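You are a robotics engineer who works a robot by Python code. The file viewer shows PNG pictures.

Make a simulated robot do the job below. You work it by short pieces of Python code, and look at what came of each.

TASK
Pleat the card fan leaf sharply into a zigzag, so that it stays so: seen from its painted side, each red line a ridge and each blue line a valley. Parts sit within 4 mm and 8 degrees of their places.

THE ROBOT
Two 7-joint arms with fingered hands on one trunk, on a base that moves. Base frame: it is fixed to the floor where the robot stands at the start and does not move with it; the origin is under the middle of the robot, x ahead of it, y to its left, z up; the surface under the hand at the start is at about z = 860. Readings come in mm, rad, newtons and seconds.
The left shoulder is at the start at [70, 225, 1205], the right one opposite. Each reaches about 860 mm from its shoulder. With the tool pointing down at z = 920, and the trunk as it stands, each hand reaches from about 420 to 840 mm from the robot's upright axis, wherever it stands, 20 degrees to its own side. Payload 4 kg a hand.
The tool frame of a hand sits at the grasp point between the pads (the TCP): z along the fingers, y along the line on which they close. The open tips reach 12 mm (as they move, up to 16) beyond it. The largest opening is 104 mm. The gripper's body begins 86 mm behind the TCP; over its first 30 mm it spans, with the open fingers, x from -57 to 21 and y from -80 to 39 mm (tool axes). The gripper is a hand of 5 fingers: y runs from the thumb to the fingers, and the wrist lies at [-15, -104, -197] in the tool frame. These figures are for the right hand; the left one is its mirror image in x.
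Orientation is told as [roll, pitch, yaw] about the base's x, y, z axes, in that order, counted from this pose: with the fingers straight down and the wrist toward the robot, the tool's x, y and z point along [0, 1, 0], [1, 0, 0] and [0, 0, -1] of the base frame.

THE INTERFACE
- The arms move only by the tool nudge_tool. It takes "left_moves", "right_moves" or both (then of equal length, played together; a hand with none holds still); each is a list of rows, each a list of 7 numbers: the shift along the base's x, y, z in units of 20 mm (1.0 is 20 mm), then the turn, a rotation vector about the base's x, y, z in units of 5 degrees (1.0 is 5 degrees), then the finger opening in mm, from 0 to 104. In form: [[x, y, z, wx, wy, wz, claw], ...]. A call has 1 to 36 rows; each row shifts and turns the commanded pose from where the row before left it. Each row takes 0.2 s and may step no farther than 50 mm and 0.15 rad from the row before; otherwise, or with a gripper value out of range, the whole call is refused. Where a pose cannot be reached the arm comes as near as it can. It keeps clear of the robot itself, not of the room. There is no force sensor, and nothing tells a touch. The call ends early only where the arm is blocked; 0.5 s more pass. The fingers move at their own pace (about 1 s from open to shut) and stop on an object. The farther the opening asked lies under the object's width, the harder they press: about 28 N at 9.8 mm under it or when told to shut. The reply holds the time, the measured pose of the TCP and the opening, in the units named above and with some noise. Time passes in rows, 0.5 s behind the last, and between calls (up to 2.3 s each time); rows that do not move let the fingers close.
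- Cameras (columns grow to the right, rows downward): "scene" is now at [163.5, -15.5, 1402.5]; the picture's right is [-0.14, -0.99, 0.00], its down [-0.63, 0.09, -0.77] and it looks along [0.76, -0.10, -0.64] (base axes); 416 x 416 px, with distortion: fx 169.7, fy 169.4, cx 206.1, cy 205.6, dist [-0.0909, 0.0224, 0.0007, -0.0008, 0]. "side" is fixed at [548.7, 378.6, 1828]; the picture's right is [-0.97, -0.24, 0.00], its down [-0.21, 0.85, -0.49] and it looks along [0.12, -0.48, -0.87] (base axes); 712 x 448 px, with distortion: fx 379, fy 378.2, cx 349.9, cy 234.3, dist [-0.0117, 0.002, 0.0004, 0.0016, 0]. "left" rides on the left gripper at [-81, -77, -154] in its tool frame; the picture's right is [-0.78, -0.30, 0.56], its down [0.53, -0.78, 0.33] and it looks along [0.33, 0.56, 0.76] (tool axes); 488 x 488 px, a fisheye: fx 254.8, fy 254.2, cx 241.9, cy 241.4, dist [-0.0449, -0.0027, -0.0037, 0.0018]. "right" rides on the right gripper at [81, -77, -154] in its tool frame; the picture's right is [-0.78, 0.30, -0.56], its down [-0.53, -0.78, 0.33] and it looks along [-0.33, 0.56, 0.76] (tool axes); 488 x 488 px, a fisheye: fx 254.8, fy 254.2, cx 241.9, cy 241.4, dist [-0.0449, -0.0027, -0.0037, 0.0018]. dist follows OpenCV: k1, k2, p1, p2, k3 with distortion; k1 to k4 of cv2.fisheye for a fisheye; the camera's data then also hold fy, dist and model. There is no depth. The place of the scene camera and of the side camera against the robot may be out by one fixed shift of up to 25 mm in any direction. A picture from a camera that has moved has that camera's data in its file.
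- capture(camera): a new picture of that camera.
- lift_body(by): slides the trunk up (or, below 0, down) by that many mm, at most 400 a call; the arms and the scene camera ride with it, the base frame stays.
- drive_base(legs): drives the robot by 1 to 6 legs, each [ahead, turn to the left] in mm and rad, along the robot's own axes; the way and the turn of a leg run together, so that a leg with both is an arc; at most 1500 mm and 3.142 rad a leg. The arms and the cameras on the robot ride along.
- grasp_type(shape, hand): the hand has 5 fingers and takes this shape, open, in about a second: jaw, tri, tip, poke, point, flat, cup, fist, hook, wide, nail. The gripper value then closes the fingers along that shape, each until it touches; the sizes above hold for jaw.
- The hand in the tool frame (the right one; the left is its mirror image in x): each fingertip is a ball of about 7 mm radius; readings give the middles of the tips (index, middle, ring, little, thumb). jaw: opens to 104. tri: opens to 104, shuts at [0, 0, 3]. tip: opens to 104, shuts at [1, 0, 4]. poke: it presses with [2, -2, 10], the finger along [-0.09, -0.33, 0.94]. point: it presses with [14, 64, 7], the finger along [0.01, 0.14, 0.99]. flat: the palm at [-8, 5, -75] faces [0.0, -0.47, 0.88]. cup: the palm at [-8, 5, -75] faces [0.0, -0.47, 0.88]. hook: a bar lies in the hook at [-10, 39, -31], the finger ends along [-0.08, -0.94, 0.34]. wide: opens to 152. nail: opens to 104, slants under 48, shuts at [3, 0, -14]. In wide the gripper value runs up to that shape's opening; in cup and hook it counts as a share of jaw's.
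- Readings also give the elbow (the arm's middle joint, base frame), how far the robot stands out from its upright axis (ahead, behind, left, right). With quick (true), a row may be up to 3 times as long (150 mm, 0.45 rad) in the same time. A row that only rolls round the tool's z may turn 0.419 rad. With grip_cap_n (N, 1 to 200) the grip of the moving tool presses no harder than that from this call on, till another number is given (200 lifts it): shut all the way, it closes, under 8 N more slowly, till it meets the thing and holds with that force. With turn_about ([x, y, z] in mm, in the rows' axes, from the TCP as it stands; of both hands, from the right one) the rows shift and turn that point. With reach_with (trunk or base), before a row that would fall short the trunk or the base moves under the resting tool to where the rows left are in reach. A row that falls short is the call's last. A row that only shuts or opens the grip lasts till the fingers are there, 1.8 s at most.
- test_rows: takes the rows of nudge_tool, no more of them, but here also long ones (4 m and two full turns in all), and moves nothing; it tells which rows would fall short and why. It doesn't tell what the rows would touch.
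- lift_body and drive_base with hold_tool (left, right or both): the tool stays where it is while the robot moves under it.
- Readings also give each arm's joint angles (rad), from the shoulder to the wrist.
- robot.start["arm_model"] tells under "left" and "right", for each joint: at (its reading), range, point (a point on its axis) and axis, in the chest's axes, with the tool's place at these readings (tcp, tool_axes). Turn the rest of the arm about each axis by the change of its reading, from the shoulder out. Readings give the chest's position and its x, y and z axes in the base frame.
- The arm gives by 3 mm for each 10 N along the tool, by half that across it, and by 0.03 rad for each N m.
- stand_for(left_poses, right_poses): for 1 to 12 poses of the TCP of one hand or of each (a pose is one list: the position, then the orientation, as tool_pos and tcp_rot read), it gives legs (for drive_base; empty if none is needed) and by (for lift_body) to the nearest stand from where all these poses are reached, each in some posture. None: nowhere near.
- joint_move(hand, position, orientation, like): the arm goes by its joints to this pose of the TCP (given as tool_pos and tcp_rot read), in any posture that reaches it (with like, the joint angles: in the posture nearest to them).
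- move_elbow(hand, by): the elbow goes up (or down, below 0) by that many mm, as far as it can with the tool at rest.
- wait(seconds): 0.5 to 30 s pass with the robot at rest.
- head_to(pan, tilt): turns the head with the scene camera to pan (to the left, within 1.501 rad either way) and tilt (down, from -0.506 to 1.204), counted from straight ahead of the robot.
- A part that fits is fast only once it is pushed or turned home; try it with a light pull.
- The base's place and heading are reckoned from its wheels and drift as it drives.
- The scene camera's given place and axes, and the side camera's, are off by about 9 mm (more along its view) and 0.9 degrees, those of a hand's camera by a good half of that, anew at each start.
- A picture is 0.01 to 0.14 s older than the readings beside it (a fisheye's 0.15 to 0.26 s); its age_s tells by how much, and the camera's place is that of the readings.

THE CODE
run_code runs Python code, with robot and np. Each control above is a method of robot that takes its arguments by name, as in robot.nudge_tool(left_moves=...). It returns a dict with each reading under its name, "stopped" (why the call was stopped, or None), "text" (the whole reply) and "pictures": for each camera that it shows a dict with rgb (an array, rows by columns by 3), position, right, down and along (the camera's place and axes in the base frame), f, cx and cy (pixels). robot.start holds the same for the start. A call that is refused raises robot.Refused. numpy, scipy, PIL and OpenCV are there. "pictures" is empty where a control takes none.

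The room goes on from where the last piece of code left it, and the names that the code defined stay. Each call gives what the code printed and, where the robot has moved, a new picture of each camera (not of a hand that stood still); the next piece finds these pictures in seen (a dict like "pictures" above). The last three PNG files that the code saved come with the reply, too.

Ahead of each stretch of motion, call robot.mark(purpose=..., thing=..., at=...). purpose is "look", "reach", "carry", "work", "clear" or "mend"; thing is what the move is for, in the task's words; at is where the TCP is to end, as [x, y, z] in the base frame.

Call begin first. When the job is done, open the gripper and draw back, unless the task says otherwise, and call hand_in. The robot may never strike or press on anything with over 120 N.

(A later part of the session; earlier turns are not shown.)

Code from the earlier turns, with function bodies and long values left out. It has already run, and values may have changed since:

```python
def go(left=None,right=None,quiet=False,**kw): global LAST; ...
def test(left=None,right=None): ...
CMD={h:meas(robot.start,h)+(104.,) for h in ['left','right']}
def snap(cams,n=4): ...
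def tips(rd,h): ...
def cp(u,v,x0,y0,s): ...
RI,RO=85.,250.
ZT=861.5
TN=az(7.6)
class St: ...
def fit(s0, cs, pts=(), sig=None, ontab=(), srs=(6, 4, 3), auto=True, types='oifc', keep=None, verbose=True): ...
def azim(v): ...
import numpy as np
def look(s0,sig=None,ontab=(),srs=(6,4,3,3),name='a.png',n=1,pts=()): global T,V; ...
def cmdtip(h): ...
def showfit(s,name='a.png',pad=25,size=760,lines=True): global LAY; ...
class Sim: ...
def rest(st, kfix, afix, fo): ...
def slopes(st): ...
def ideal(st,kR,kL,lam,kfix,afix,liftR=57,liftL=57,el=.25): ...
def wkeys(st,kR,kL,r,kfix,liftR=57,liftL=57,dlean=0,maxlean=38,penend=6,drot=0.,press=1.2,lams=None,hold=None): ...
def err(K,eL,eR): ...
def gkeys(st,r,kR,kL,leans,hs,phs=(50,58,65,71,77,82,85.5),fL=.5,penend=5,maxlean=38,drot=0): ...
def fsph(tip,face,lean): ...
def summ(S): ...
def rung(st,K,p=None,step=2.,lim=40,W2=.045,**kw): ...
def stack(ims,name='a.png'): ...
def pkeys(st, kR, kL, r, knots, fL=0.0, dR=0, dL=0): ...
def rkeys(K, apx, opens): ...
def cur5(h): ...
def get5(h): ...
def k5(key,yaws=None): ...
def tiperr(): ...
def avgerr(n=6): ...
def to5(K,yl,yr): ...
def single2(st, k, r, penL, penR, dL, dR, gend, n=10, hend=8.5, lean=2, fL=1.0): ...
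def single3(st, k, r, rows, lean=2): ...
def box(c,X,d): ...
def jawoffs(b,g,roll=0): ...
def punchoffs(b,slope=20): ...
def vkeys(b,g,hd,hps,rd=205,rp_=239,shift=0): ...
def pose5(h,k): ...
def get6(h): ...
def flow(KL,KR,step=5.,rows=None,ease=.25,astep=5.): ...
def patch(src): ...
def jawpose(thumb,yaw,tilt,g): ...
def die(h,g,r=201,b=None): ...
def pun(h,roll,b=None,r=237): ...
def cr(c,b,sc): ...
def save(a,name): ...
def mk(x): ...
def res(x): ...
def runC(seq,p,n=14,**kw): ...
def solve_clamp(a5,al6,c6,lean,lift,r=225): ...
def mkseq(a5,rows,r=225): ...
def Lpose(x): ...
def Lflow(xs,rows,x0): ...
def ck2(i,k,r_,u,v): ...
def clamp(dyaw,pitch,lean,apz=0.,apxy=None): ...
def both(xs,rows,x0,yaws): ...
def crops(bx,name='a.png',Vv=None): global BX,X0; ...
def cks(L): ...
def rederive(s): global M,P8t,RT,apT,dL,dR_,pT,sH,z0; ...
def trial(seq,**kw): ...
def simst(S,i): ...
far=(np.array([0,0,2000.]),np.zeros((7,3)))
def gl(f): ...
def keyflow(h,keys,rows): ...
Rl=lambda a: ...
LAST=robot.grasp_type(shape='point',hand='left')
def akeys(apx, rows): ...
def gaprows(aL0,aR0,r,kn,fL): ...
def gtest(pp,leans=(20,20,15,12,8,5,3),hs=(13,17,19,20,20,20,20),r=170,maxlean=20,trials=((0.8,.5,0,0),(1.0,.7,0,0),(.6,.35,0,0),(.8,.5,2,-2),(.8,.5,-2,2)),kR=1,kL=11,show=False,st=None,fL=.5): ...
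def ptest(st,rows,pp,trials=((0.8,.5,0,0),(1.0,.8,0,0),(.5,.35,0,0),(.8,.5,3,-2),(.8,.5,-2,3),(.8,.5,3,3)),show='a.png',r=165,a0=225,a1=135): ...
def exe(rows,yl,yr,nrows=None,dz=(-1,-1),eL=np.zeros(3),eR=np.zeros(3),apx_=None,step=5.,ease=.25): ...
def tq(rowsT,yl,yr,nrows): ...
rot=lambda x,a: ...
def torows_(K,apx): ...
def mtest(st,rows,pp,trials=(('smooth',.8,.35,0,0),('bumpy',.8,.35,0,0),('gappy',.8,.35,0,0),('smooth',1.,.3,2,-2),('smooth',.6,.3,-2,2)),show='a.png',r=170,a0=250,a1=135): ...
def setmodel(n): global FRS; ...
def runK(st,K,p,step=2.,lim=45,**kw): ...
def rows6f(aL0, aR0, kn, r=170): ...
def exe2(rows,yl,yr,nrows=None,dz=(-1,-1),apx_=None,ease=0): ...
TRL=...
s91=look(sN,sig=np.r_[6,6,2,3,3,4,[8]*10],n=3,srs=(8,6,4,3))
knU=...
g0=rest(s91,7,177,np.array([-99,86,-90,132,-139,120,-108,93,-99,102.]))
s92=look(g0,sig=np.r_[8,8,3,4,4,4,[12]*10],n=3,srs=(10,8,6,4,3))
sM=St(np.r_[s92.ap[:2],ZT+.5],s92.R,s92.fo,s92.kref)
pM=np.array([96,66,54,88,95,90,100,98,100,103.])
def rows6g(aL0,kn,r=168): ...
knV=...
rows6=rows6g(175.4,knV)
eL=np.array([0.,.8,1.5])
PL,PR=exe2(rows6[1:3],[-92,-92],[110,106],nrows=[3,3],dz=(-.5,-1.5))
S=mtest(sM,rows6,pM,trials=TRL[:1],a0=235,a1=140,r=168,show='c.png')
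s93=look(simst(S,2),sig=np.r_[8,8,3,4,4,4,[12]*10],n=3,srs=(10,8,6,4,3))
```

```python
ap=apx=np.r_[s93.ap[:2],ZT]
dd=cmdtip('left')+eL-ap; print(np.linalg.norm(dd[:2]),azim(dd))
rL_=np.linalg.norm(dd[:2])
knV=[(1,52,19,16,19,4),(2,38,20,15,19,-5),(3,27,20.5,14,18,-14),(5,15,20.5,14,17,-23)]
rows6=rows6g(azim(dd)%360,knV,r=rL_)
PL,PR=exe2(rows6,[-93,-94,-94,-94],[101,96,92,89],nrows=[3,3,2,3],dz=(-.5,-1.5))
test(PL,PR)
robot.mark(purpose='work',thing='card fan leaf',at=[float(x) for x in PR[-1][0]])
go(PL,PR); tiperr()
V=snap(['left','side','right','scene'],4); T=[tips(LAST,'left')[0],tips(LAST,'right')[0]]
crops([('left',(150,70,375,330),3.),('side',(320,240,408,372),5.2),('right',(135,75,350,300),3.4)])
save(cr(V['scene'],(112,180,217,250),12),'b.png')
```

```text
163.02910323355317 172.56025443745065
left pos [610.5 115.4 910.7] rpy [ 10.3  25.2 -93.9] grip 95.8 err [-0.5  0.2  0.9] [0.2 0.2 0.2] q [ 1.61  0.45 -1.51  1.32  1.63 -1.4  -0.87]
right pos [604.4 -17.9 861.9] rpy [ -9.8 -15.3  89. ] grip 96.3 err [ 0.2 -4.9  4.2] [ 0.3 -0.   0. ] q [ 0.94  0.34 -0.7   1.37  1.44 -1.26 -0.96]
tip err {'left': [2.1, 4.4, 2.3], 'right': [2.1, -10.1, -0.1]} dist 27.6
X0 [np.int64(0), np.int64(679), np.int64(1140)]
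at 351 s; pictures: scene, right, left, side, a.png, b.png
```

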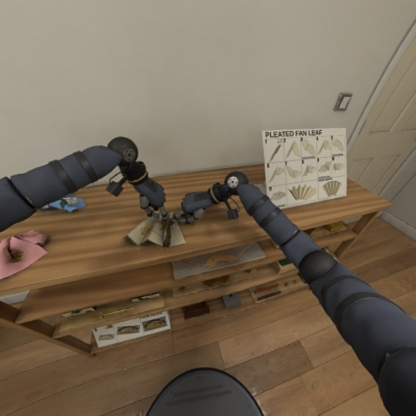

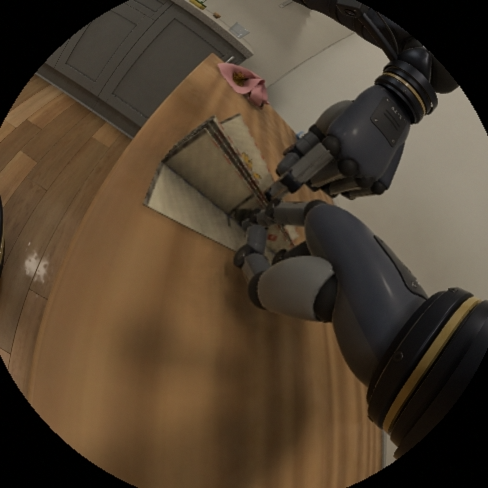

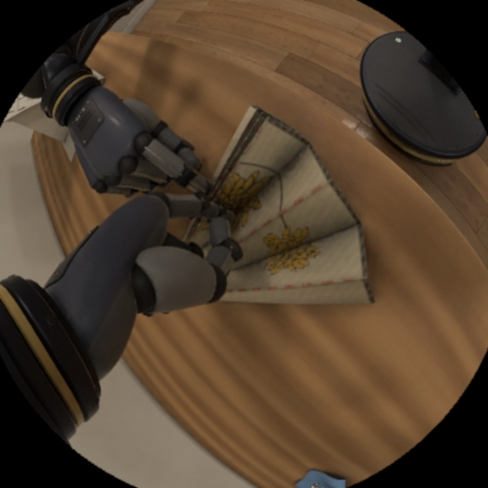

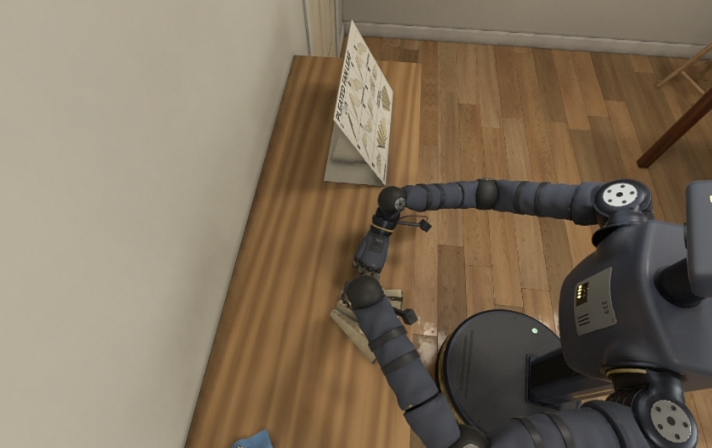

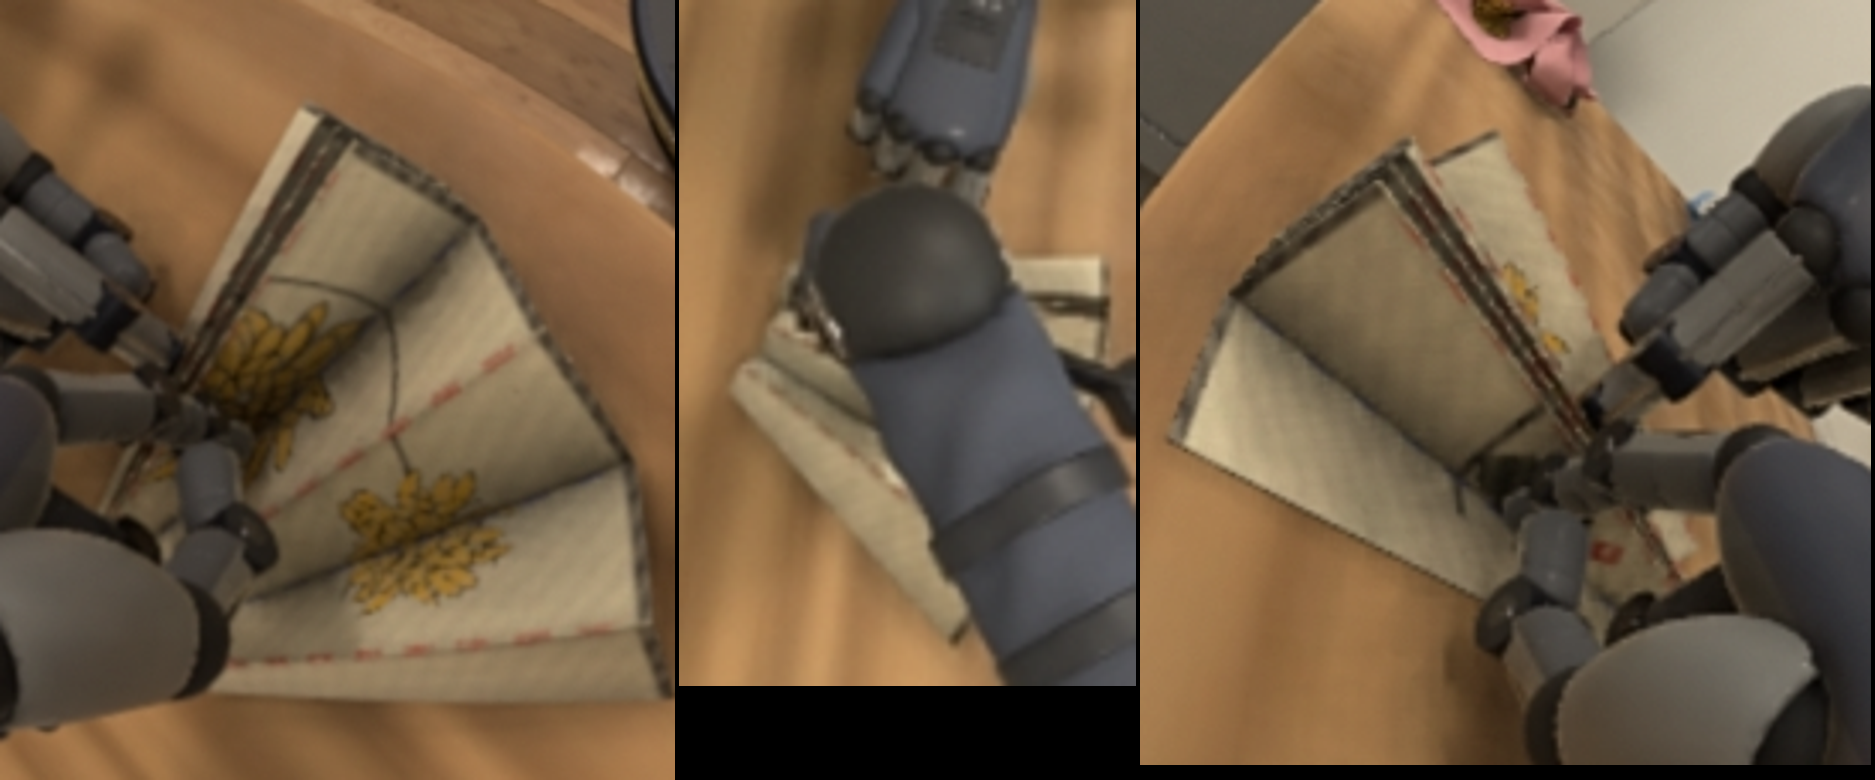

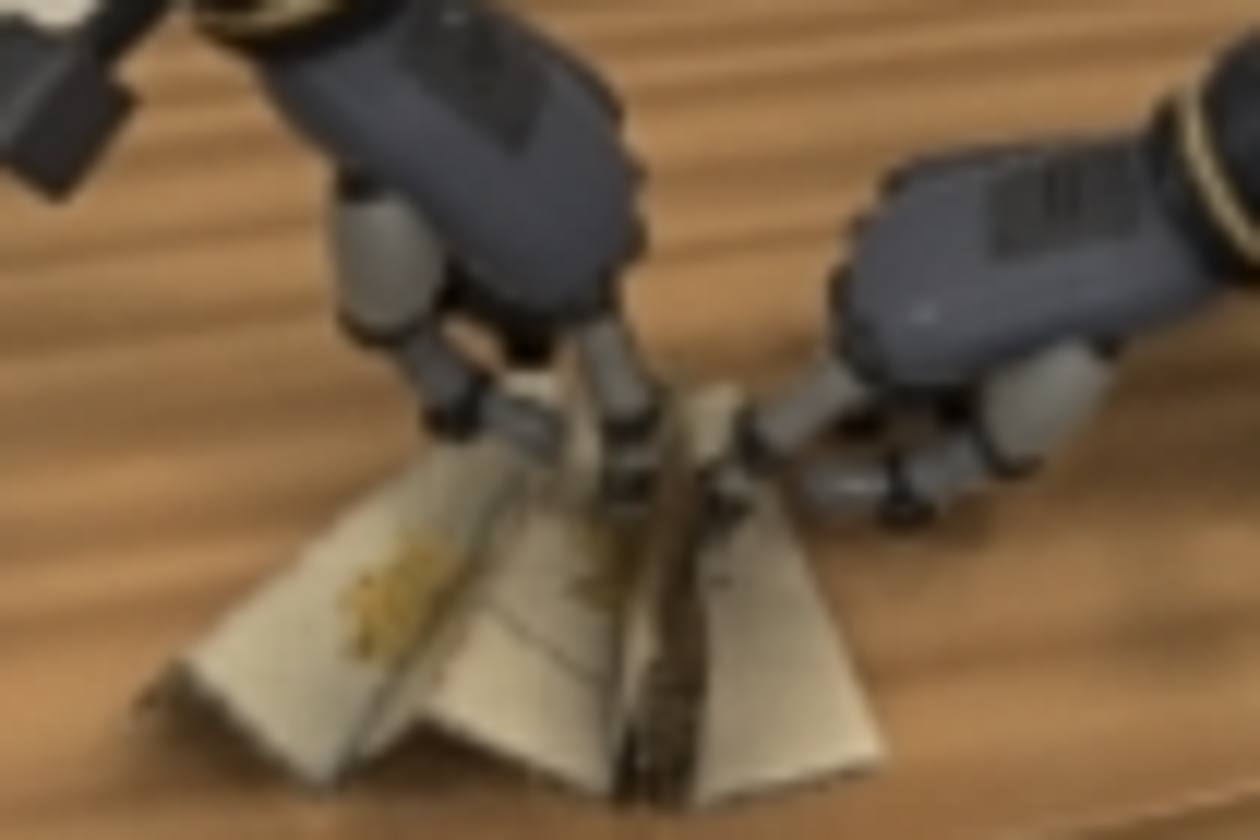

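```python
sh=np.r_[TN[:2],0]*25
kl,kr=get6('left'),get6('right')
PL,PR=flow([np.r_[kl[:3]+sh,kl[3:]]],[np.r_[kr[:3]+sh,kr[3:]]],rows=[12],ease=.25)
robot.mark(purpose='work',thing='card fan leaf',at=[float(x) for x in PL[-1][0]])
go(PL,PR); tiperr()
ap=apx=ap+sh
knR=[(3,30,20.5,15,17,-14),(1,55,20,16,16,-2),(0,85,20,17,14,6),(-1,115,21,19,12,8),(-2,134,26,25,10,8)]
rowsR=rows6g(azim(dd)%360,knR,r=rL_)
PL,PR=exe2(rowsR,[-94,-94,-95,-96,-97],[92,99,106,112,116],nrows=[3,3,3,3,3],dz=(-.5,-1.5))
test(PL,PR)
robot.mark(purpose='clear',thing='card fan leaf',at=[float(x) for x in PR[-1][0]])
go(PL,PR); tiperr()
g0=rest(St(ap+np.array([-2,0,0]),s93.R,s93.fo,s93.kref),7,173.5,np.array([-88,103,-103,103,-103,103,-100,90,-100,102.]))
s94=look(g0,sig=np.r_[10,10,2,3,3,6,[8]*10],n=3,srs=(10,8,6,4,3))
```

```text
left pos [636.1 123.2 910.4] rpy [ 10.3  25.3 -93.7] grip 95.8 err [0.3 4.7 0.6] [0.3 0.2 0.4] q [ 1.6   0.4  -1.5   1.17  1.63 -1.41 -0.96]
right pos [629.4 -16.7 856.7] rpy [ -9.9 -14.8  89.2] grip 0.0 err [ 0.4 -7.  -1. ] [-0.2 -0.1  0.2] q [ 0.99  0.29 -0.7   1.23  1.44 -1.27 -1.04]
tip err {'left': [1.2, 4.6, 5.3], 'right': [-0.8, -7.4, -3.4]} dist 28.0
left pos [640.1 127.3 908.6] rpy [ 10.1  18.1 -96.8] grip 0.1 err [ 0.2 -0.3  0.4] [0.1 0.  0.2] q [ 1.56  0.45 -1.43  1.15  1.7  -1.38 -1.08]
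right pos [ 690.  -100.9  906.2] rpy [-11.6  15.7 116. ] grip 0.0 err [-1.1 -1.4  3.6] [-0.   0.2 -0.1] q [ 1.44  0.12 -0.92  0.6   1.35 -1.66 -1.69]
tip err {'left': [1.9, 1.6, 1.5], 'right': [-1.3, -0.1, 1.3]} dist 127.9
apex [769.9  41.5 862.1] edge_d 296.8 folds [ -98.9  100.5  -94.1  103.7 -109.6   98.9  -88.1   87.3  -98.9   94. ]
 azim [-137.5 -146.2 -153.1 -161.5 -169.6 -176.2  176.4  168.3  159.1  151.   143.4  134.8]
 z_out [34.  -1.9 40.9  3.3 41.7 -2.1 39.1  0.7 34.4 -4.4 36.1 -0.2]
 z_in [11.9 -0.3 14.3  1.5 14.6 -0.3 13.7  0.6 12.1 -1.1 12.7  0.3]
 d_out [ 93.6  72.4  63.9  51.3  50.5  47.3  54.4  60.8  79.1  96.  119.3 145.8]
 sd folds [2.5 2.1 2.5 1.8 1.6 1.7 2.  1.3 2.9 1.3] rms 0.86 [31, 43, 22]
r 155 az 168.8 h 25.5 ['P7 n=15.7 s0=12.9 s1=19.3']
r 153 az 218.5 h 24.8 ['P1 n=10.1 s0=5.2 s1=26.8']
at 358 s; pictures: scene, right, left, side, a.png
```

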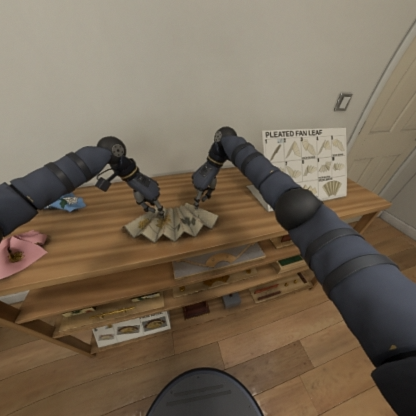

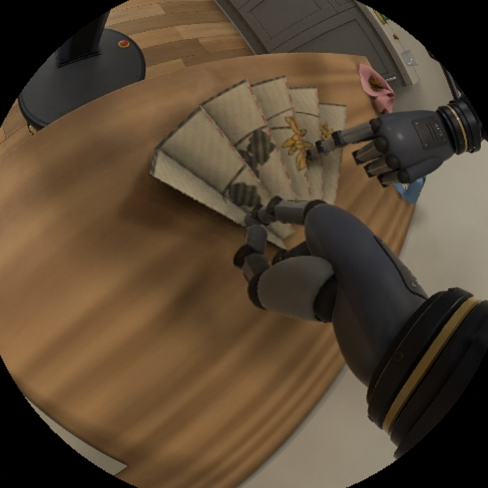

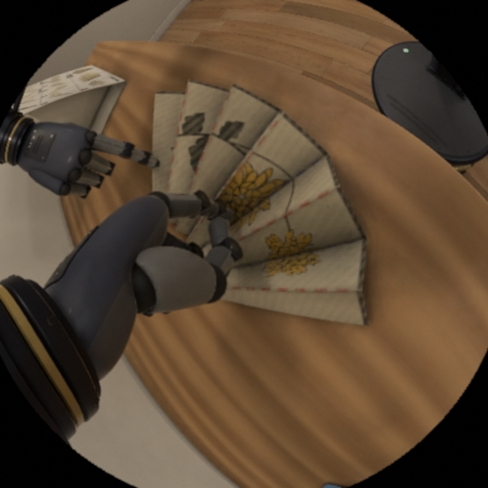

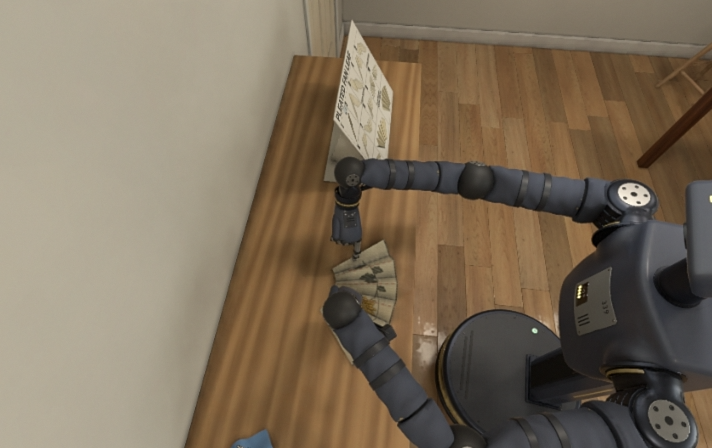

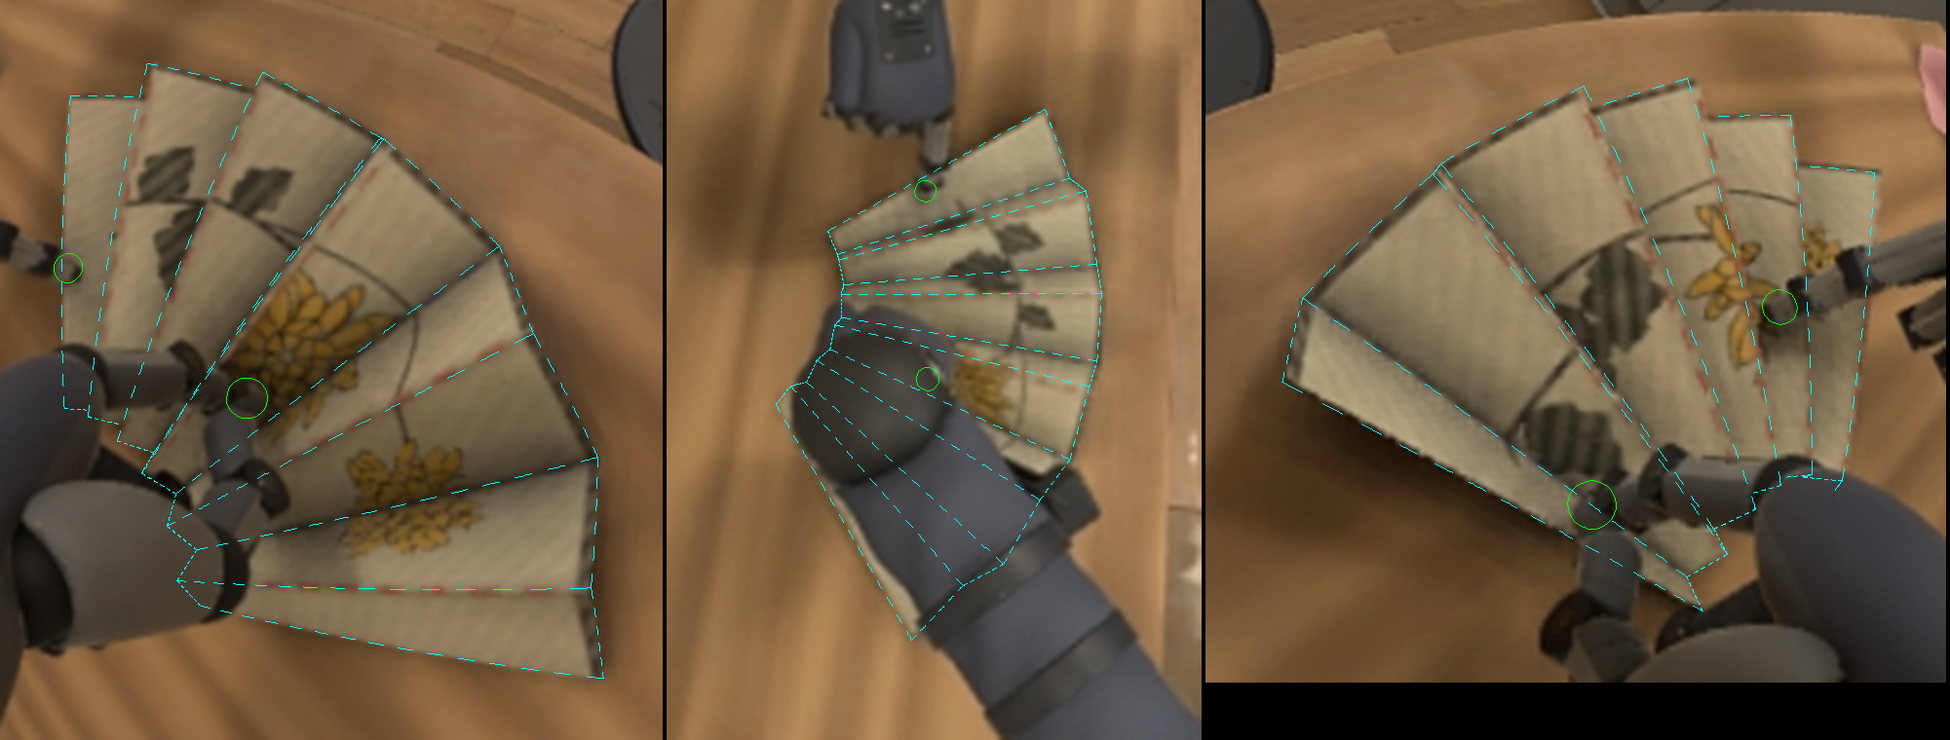

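```python
V=snap(['left','side','right','scene'],8); T=[tips(LAST,'left')[0],tips(LAST,'right')[0]]
crops([('left',(142,70,378,335),3.),('side',(322,232,405,372),5.2),('right',(140,65,355,260),3.4)])
save(cr(V['scene'],(115,190,225,250),13),'b.png')
```

```text
X0 [np.int64(0), np.int64(712), np.int64(1147)]
at 358 s; pictures: a.png, b.png
```

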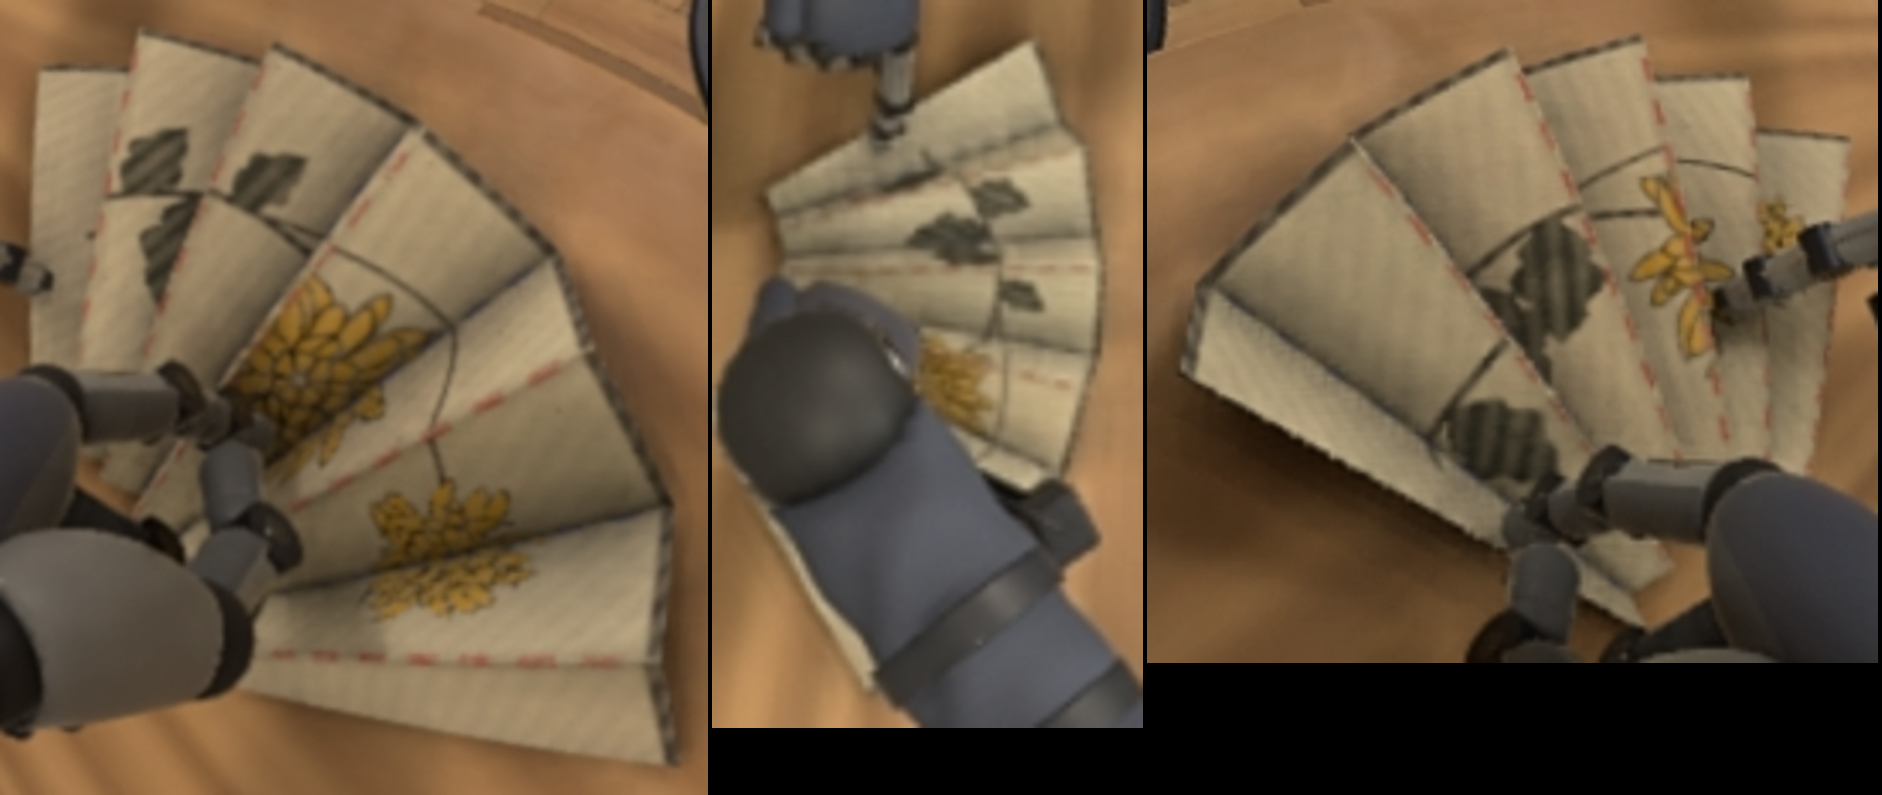

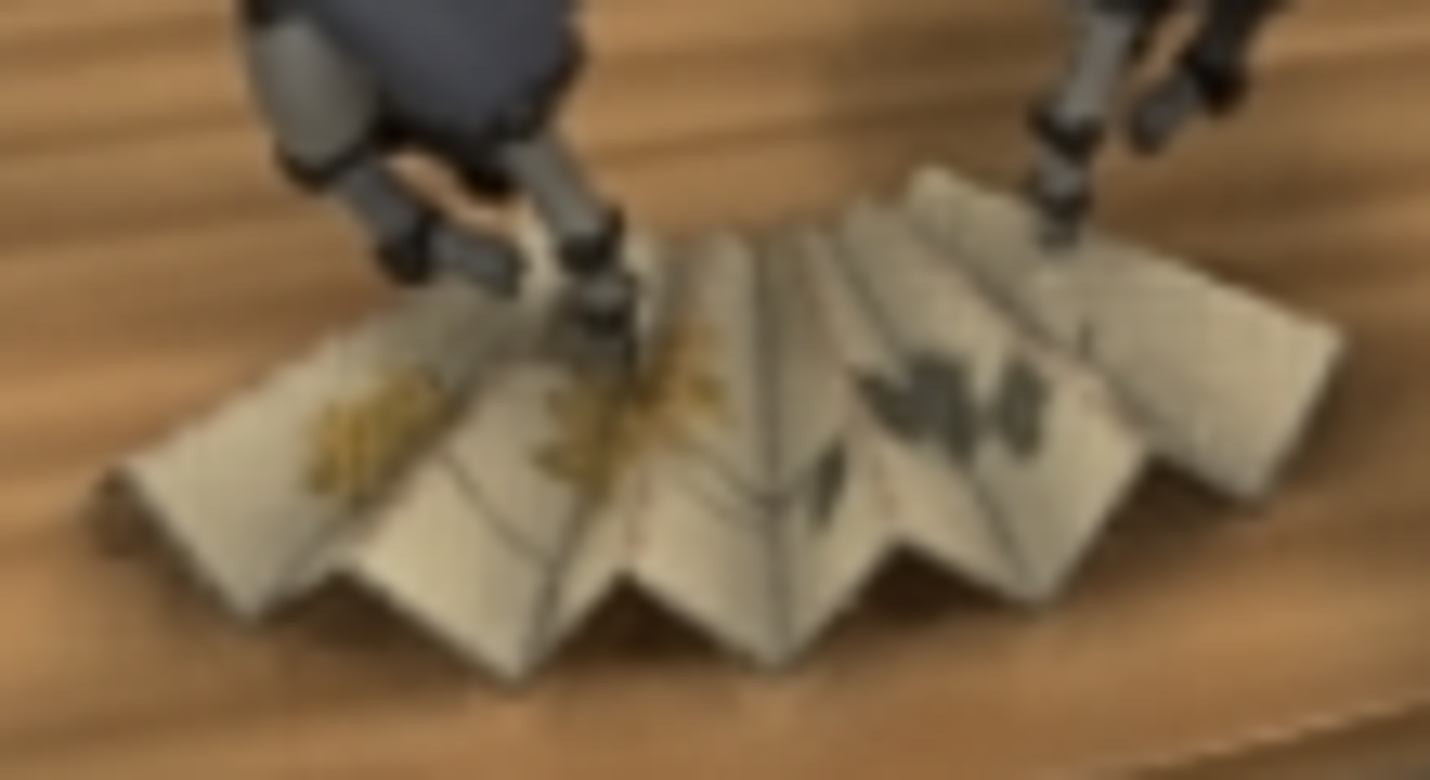

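```python
pts=cks([(0,RO,39,66),(2,RO,140,29),(4,RO,274,41),(6,RO,425,122),(7,RO,558,250),(8,RO,596,346),(9,RO,675,503),(10,RO,664,661),(11,RO,681,767),
(0,RO,1036,38),(0,RI,764,190),(1,RO,1066,124),(2,RO,1089,148),(3,RO,1098,240),(4,RO,1106,268),(5,RO,1102,352),
(0,RO,1177,370),(1,RO,1194,286),(2,RO,1348,136),(4,RO,1509,46),(6,RO,1642,34),(8,RO,1750,73),(10,RO,1852,137),(0,RI,1646,630),(1,RI,1636,595),(2,RI,1675,569)])
pts+=[(3,k,RO,cp(u,v,115,190,13)) for k,u,v in [(10,120,470),(9,248,625),(8,338,562),(7,516,690),(6,625,574),(5,774,675),(4,898,543),(3,1045,612),(2,1152,455),(1,1262,508),(0,1348,337)]]
s94=fit(s94,[V['left'],V['side'],V['right'],V['scene']],pts=pts,sig=np.r_[10,10,5,10,10,10,[15]*10],auto=False); s94.V=V
_=fit(s94,[V['left'],V['side'],V['right'],V['scene']],pts=pts,sig=np.r_[10,10,5,10,10,10,[15]*10],srs=(2,2))
showfit(s94,size=480)
```

```text
apex [768.5  41.7 861.6] edge_d 295.4 folds [ -96.4   98.7  -99.   100.4 -104.   102.7  -94.8   87.1  -97.2   96.5]
 azim [-137.6 -146.1 -153.7 -161.6 -169.4 -176.9  175.7  168.1  159.4  150.8  143.4  134.9]
 z_out [35.1 -1.9 38.6 -0.5 39.5 -1.1 40.3 -0.2 35.6 -1.  40.2  3.3]
 z_in [12.  -0.6 13.2 -0.1 13.5 -0.3 13.8 -0.  12.2 -0.3 13.7  1.2]
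 d_out [ 92.2  71.4  61.5  49.8  48.9  46.2  53.9  59.7  77.3  95.2 118.4 143.8]
 sd folds [0.8 1.  0.9 1.1 0.9 1.  0.9 0.9 0.8 0.9] rms 0.69 [0, 0, 0, 0]
 pt res [0.1 0.7 0.5 0.7 0.4 0.6 0.2 0.2 0.3 0.1 0.3 0.1 0.4 0.9 0.1 1.1 0.3 1.6 0.8 0.6 0.5 0.1 0.4 1.5 1.5 0.5 0.6 0.7 0.1 0.2 0.3 0.7 0.5 0.4 0.5 0.2 0.6]
apex [768.9  41.3 862.5] edge_d 295.8 folds [ -95.8   99.1  -98.3  100.7 -103.8  102.   -94.5   87.   -96.7   95.8]
 azim [-137.5 -146.2 -153.7 -161.7 -169.5 -176.9  175.6  168.   159.2  150.7  143.2  134.7]
 z_out [34.1 -2.1 38.8 -0.1 39.6 -1.3 39.6 -0.9 34.7 -2.  39.   2.2]
 z_in [12.3 -0.1 13.8  0.6 14.1  0.2 14.1  0.3 12.5 -0.  13.9  1.4]
 d_out [ 92.6  71.6  61.8  50.2  49.2  46.6  54.2  60.3  77.8  96.  119.2 145.1]
 sd folds [0.7 0.8 0.8 0.9 0.8 0.8 0.8 0.8 0.7 0.7] rms 0.77 [26, 34, 20, 54]
 pt res [0.1 0.4 1.  0.5 0.1 0.6 0.4 0.2 0.3 0.3 0.2 0.3 0.8 1.1 0.3 1.1 0.7 2.3 0.4 0.9 0.4 0.3 0.8 1.6 1.  1.  0.6 0.7 0.3 0.1 0.2 0.9 0.5 0.3 0.7 0.4 0.9]
r 154 az 168.8 h 25.5 ['P7 n=14.7 s0=10.9 s1=21.0']
r 153 az 218.9 h 24.8 ['P1 n=9.0 s0=4.1 s1=27.6']
at 358 s; pictures: a.png
```

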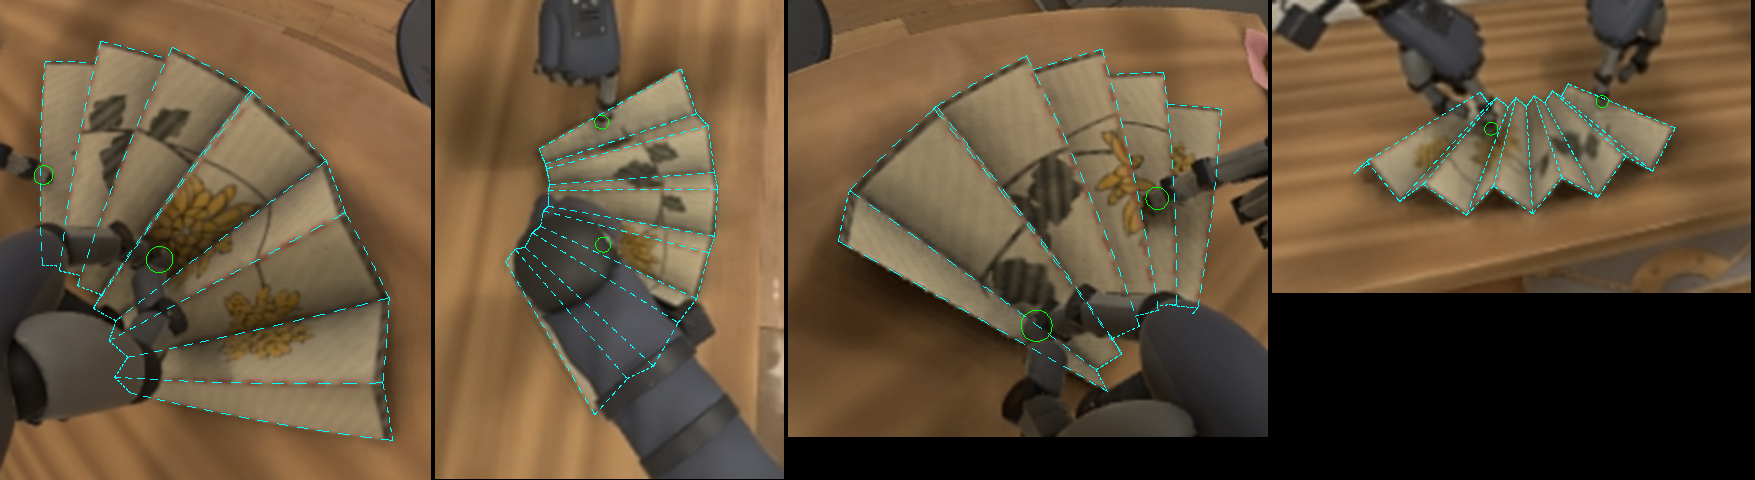

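```python
pN=np.array([97,100,98,101,103,103,95,87,98,96.])
g0=rest(s94,7,168.1,np.array([-96,99,-99,100,-103,102,-95,87,-97,96.])); g0=St(np.r_[g0.ap[:2],ZT+.3],g0.R,g0.fo,g0.kref)
setmodel('cone'); S0=Sim(g0,(far,far),p=pN.copy(),mut=.3)
for i in range(15): S0.step((far,far),1)
sN=S0.st(); ap=apx=np.r_[sN.ap[:2],ZT]; aN=[azim(e)%360 for e in sN.M()[1]]; print(np.round(sN.fo),np.round(aN,1))
def rowsW(aL0,aR0,kn,r=165,mid=None):
    g0_=np.radians(aR0-aL0)*r; m0=(aL0+aR0)/2; mid=m0 if mid is None else mid
    out=[(r,aL0,24,kn[0][3],r,aR0,24,kn[0][4]),(r,aL0,kn[0][1],kn[0][3],r,aR0,kn[0][2],kn[0][4])]
    for g,hl,hr,tl,tr in kn:
        m=m0+(mid-m0)*(g0_-g)/(g0_-25); out.append((r,m-np.degrees(g/2/r),hl,tl,r,m+np.degrees(g/2/r),hr,tr))
    return out
TRW=(('cone',.3,.35,0,0),('thin',.2,.35,0,0),('cone',.3,.5,0,0),('thin',.3,.3,2,2),('fat',.3,.3,-1.5,-1.5),('cone',.8,.35,0,0),('thin',.5,.35,-2,2),('thin',.5,.2,2,-1.5))
for nm,knW in [('A',[(205,12,12,20,20),(175,14,14,20,20),(145,16,16,17,17),(115,18,18,13,13),(85,19,19,9,9),(58,19,19,5,5),(40,19,19,2,2),(24,19,19,0,0)]),
               ('B',[(205,12,12,25,25),(175,15,15,24,24),(145,18,18,20,20),(115,20,20,15,15),(85,20,20,10,10),(58,20,20,6,6),(40,20,20,3,3),(24,19,19,0,0)])]:
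    rowsG=rowsW(aN[11]-1,aN[1],knW,mid=180); print(nm)
    S=mtest(sN,rowsG,pN,trials=TRW,a0=230,a1=122,r=165,show='a.png' if nm=='A' else 'b.png')
```

```text
[ -96.   99. -100.  100. -102.  102.  -96.   87.  -95.   97.] [222.5 214.1 206.4 198.6 190.8 183.1 175.6 168.1 159.5 150.8 143.2 134.9]
A
cone set 97 100 104 101 104 103 104 103 104 96 up 7 Fmax 7 ap [-45.   1.  -0.]
thin set 97 100 98 101 103 103 95 87 98 96 up 2 Fmax 1 ap [-97.  21.  -0.]
cone set 97 104 104 104 104 104 104 104 104 104 up 3 Fmax 7 ap [-18.   2.  -0.]
thin set 97 100 98 101 103 103 95 87 98 96 up 4 Fmax 1 ap [-98. -56.  -0.]
fat set 97 100 98 101 103 103 95 87 98 96 up 2 Fmax 1 ap [-109.  -43.   -0.]
cone set 97 104 104 104 104 104 104 104 104 104 up 4 Fmax 8 ap [-7. 15.  8.]
thin set 97 104 104 104 104 104 104 104 104 104 up 2 Fmax 7 ap [-13.  20.   1.]
thin set 97 104 104 104 104 104 104 104 104 104 up 5 Fmax 7 ap [-16.   7.   1.]
B
cone set 97 100 104 101 104 103 104 96 104 96 up 11 Fmax 9 ap [-53.   1.  -1.]
thin set 97 97 98 101 103 103 95 87 98 96 up 2 Fmax 1 ap [-86.  15.  -0.]
cone set 97 104 104 104 104 103 104 104 104 104 up 5 Fmax 7 ap [-20.   0.  -0.]
thin set 97 100 98 101 103 103 95 87 98 96 up 3 Fmax 1 ap [-94. -66.  -0.]
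fat set 97 100 98 101 103 103 95 87 98 96 up 2 Fmax 1 ap [-106.  -48.   -0.]
cone set 97 104 104 104 104 104 104 104 104 104 up 5 Fmax 7 ap [-9.  7.  3.]
thin set 97 104 104 104 104 103 104 104 104 104 up 2 Fmax 8 ap [-15.   7.  -0.]
thin set 97 104 104 104 104 104 104 97 104 102 up 6 Fmax 8 ap [-23.   0.  -0.]
at 358 s; pictures: a.png, b.png
```

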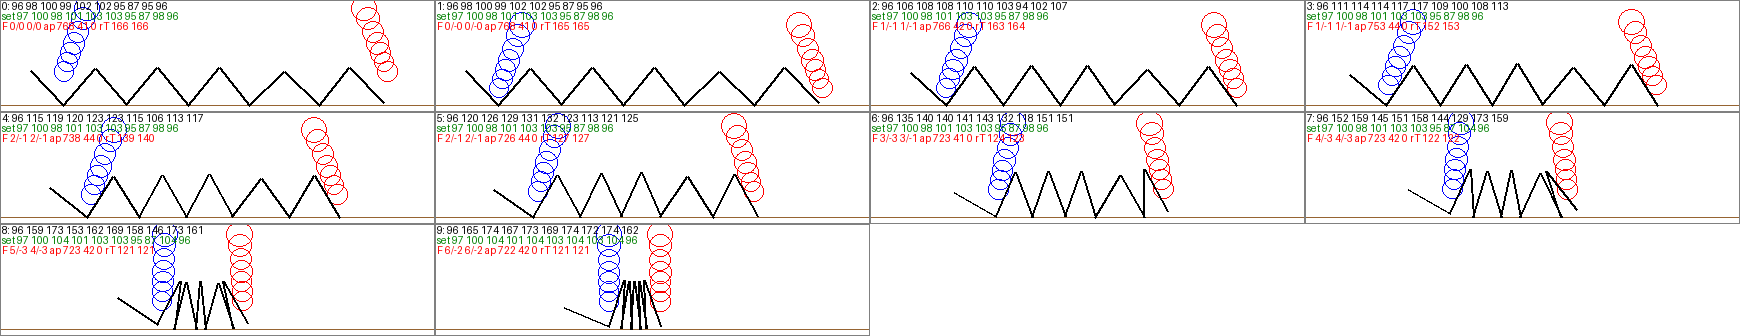

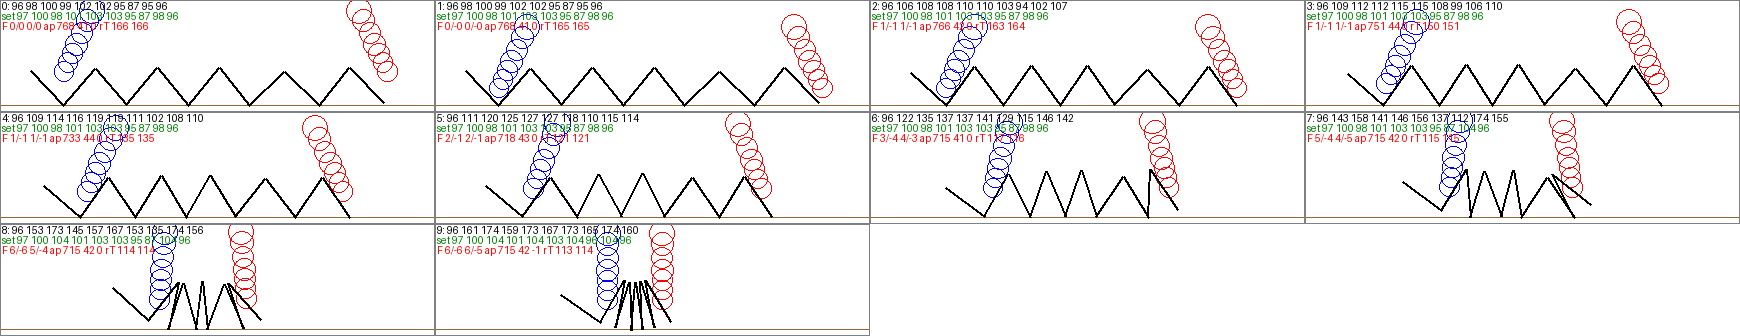

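```python
def rowsP(aR0,kn,r=165):
    # kn: right tip's offset toward the left (mm), gap, hl, hr, leanL, leanR
    out=[]
    for dr,g,hl,hr,tl,tr in kn: aR=aR0-np.degrees(dr/r); out.append((r,aR-np.degrees(g/r),hl,tl,r,aR,hr,tr))
    return out
knP=[(1,101,24,24,4,25),(1,101,12,16,4,26),(3,76,11,16,0,27),(5,57,10.5,18,-8,28),(7,42,10,20,-16,28),(9,30,10,21,-24,28),(11,19,11.5,21,-30,28),(13,9,13.5,19,-32,27)]
rowsG=rowsP(aN[7],knP)
S=mtest(sN,rowsG,pN,trials=TRW,a0=205,a1=122,r=165)
```

```text
cone set 97 100 98 101 103 97 95 104 104 104 up 6 Fmax 11 ap [-6. -7. -0.]
thin set 97 100 98 101 103 96 95 104 104 104 up 6 Fmax 11 ap [-7. -6. -0.]
cone set 97 100 98 101 103 97 95 104 104 104 up 6 Fmax 11 ap [-6. -7. -0.]
thin set 97 100 98 101 103 99 95 104 104 104 up 6 Fmax 11 ap [ -9. -12.  -0.]
fat set 97 100 98 101 103 97 95 104 104 104 up 7 Fmax 12 ap [-7. -8. -0.]
cone set 97 100 98 101 103 98 95 104 104 104 up 6 Fmax 11 ap [-2.  2. -0.]
thin set 97 100 98 101 103 95 95 104 104 104 up 6 Fmax 8 ap [-6. -7. -0.]
thin set 97 100 98 101 103 99 95 104 104 104 up 6 Fmax 13 ap [-3.  1.  0.]
at 358 s; pictures: a.png
```

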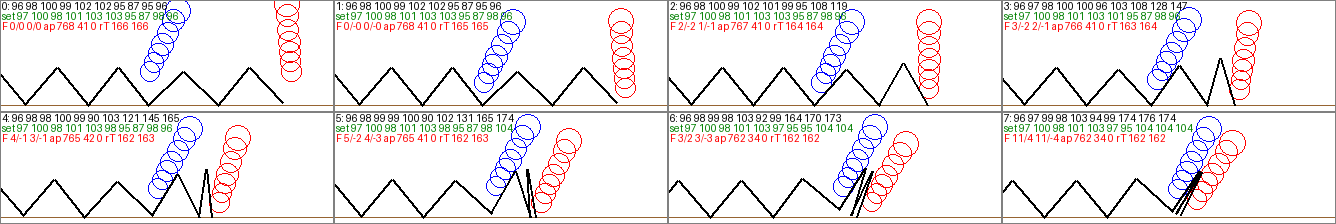

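```python
knP=[(0,101,24,24,4,22),(0,101,11.5,12.5,4,24),(1,76,11,13,0,26),(4,57,10.5,16,-8,28),(7,42,10,19.5,-16,28),(9,30,10,21,-24,28),(11,19,11.5,21,-30,28),(13,8.5,13.5,19,-32,27)]
rowsG=rowsP(aN[7],knP)
S=mtest(sN,rowsG,pN,trials=TRW[:6],a0=205,a1=122,r=165)
eL=np.array([.8,1.,1.2]); eR=np.array([-.5,-1.2,.5])
hop=[(157,165,41,8,156,214,41,9),(162,149,44,6,161,191,46,16),(165,135,38,4,165,170.5,40,21)]+rowsG[:2]
PL,PR=exe2(hop,[-100,-110,-119,-120,-120],[112,96,82,80,79],nrows=[2,4,4,2,2],dz=(-.5,-1.5))
sv=dict(CMD); CMD['left'],CMD['right']=PL[-1],PR[-1]
yLP=[-118,-115,-112,-110,-108,-107]; yRP=[78,77,76,75,74,74]
PL2,PR2=exe2(rowsG[2:],yLP,yRP,nrows=[3,3,3,2,2,3],dz=(-.5,-1.5)); CMD.update(sv)
print(str(test(PL+PL2,PR+PR2))[:700])
```

```text
cone set 97 100 98 101 103 98 95 104 104 104 up 7 Fmax 12 ap [-5. -3. -0.]
thin set 97 100 98 101 103 98 95 104 104 104 up 7 Fmax 12 ap [-6. -4. -0.]
cone set 97 100 98 101 103 98 95 104 104 104 up 6 Fmax 12 ap [-5. -4. -0.]
thin set 97 100 98 101 103 99 95 104 104 104 up 6 Fmax 12 ap [-7. -6. -0.]
fat set 97 100 98 101 103 99 95 104 104 104 up 7 Fmax 13 ap [-6. -6. -0.]
cone set 97 100 98 101 103 99 95 104 104 104 up 9 Fmax 14 ap [-1.  6.  1.]
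every row is in reach
left fingertips at the last pose, as now bent (base frame): [[613.0, 98.0, 874.0], [653.0, 177.0, 902.0], [668.0, 179.0, 907.0], [680.0, 177.0, 913.0], [617.0, 138.0, 885.0]]
right fingertips at the last pose, as now bent (base frame): [[611.0, 89.0, 879.0], [617.0, 64.0, 969.0], [632.0, 62.0, 977.0], [644.0, 62.0, 982.0], [600.0, 81.0, 919.0]]
at 358 s; pictures: scene, side, a.png
```

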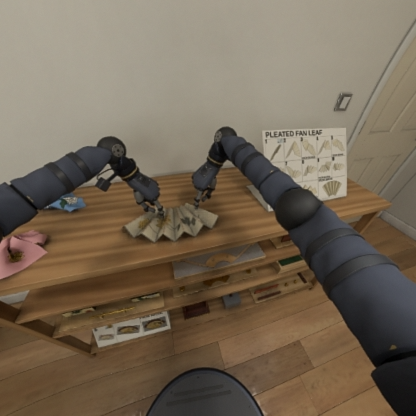

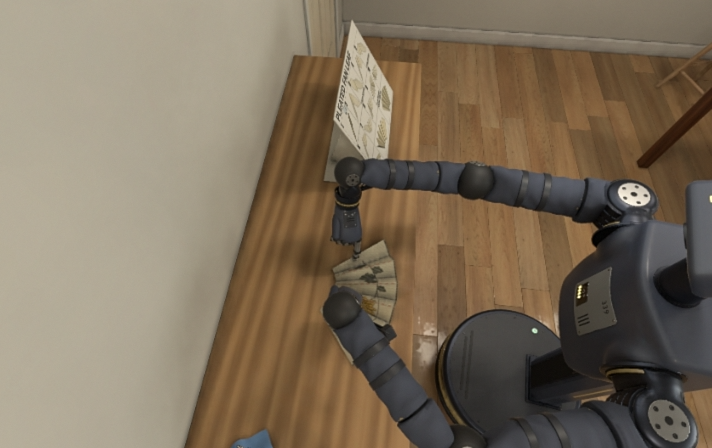

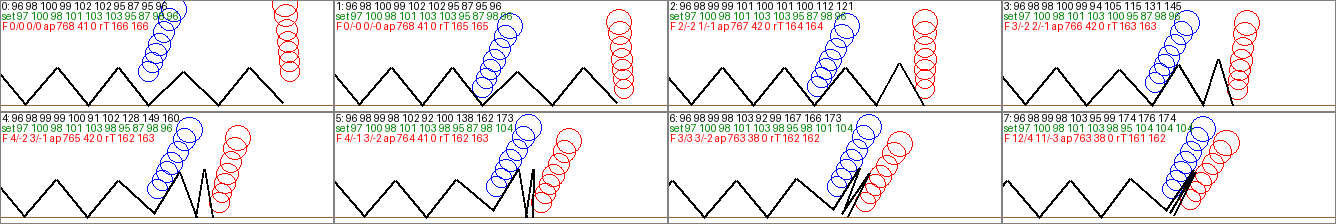

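```python
robot.mark(purpose='reach',thing='card fan leaf',at=[float(x) for x in PR[-1][0]])
go(PL,PR); tiperr()
s95=look(s94,sig=np.r_[5,5,2,3,3,3,[6]*10],n=3)
```

```text
left pos [697.8 210.3 887.9] rpy [  10.9   11.9 -119.9] grip 0.1 err [-0.7  1.8  0.2] [0.2 0.2 0.2] q [ 1.56  0.16 -1.35  0.17  1.82 -1.67 -2.13]
right pos [610.8  22.  908.9] rpy [-9.4 31.8 79.2] grip 0.0 err [-0.3 -2.3  3.8] [0.2 0.2 0.1] q [ 1.47 -0.05 -1.21  0.92  1.19 -1.65 -0.56]
tip err {'left': [1.3, 3.5, 1.2], 'right': [-0.5, -0.6, 1.6]} dist 101.4
apex [769.1  41.6 862.4] edge_d 296.1 folds [-100.3   94.   -91.7   98.9 -100.9  103.2  -97.3   86.   -95.1   96.2]
 azim [-136.7 -144.9 -152.1 -161.2 -168.9 -176.7  175.7  168.5  159.8  151.   143.6  135. ]
 z_out [29.6 -8.5 33.4 -1.1 38.8 -1.  39.5 -2.2 34.1 -1.3 39.8  2.9]
 z_in [10.7 -2.3 11.9  0.2 13.8  0.3 14.  -0.2 12.2  0.1 14.1  1.6]
 d_out [ 94.3  74.4  63.5  50.9  49.4  46.8  54.4  59.9  76.9  95.5 118.5 144.1]
 sd folds [3.9 2.4 2.4 1.3 1.7 1.2 2.1 1.5 1.6 1.2] rms 0.58 [14, 38, 43]
r 167 az 132.5 h 11.0 ['P11 n=11.4 s0=33.8 s1=1.0']
r 166 az 167.9 h 12.1 ['P7 n=9.1 s0=24.9 s1=9.7', 'P8 n=8.5 s0=10.3 s1=24.4']
at 361 s; pictures: scene, right, left, side, a.png
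```

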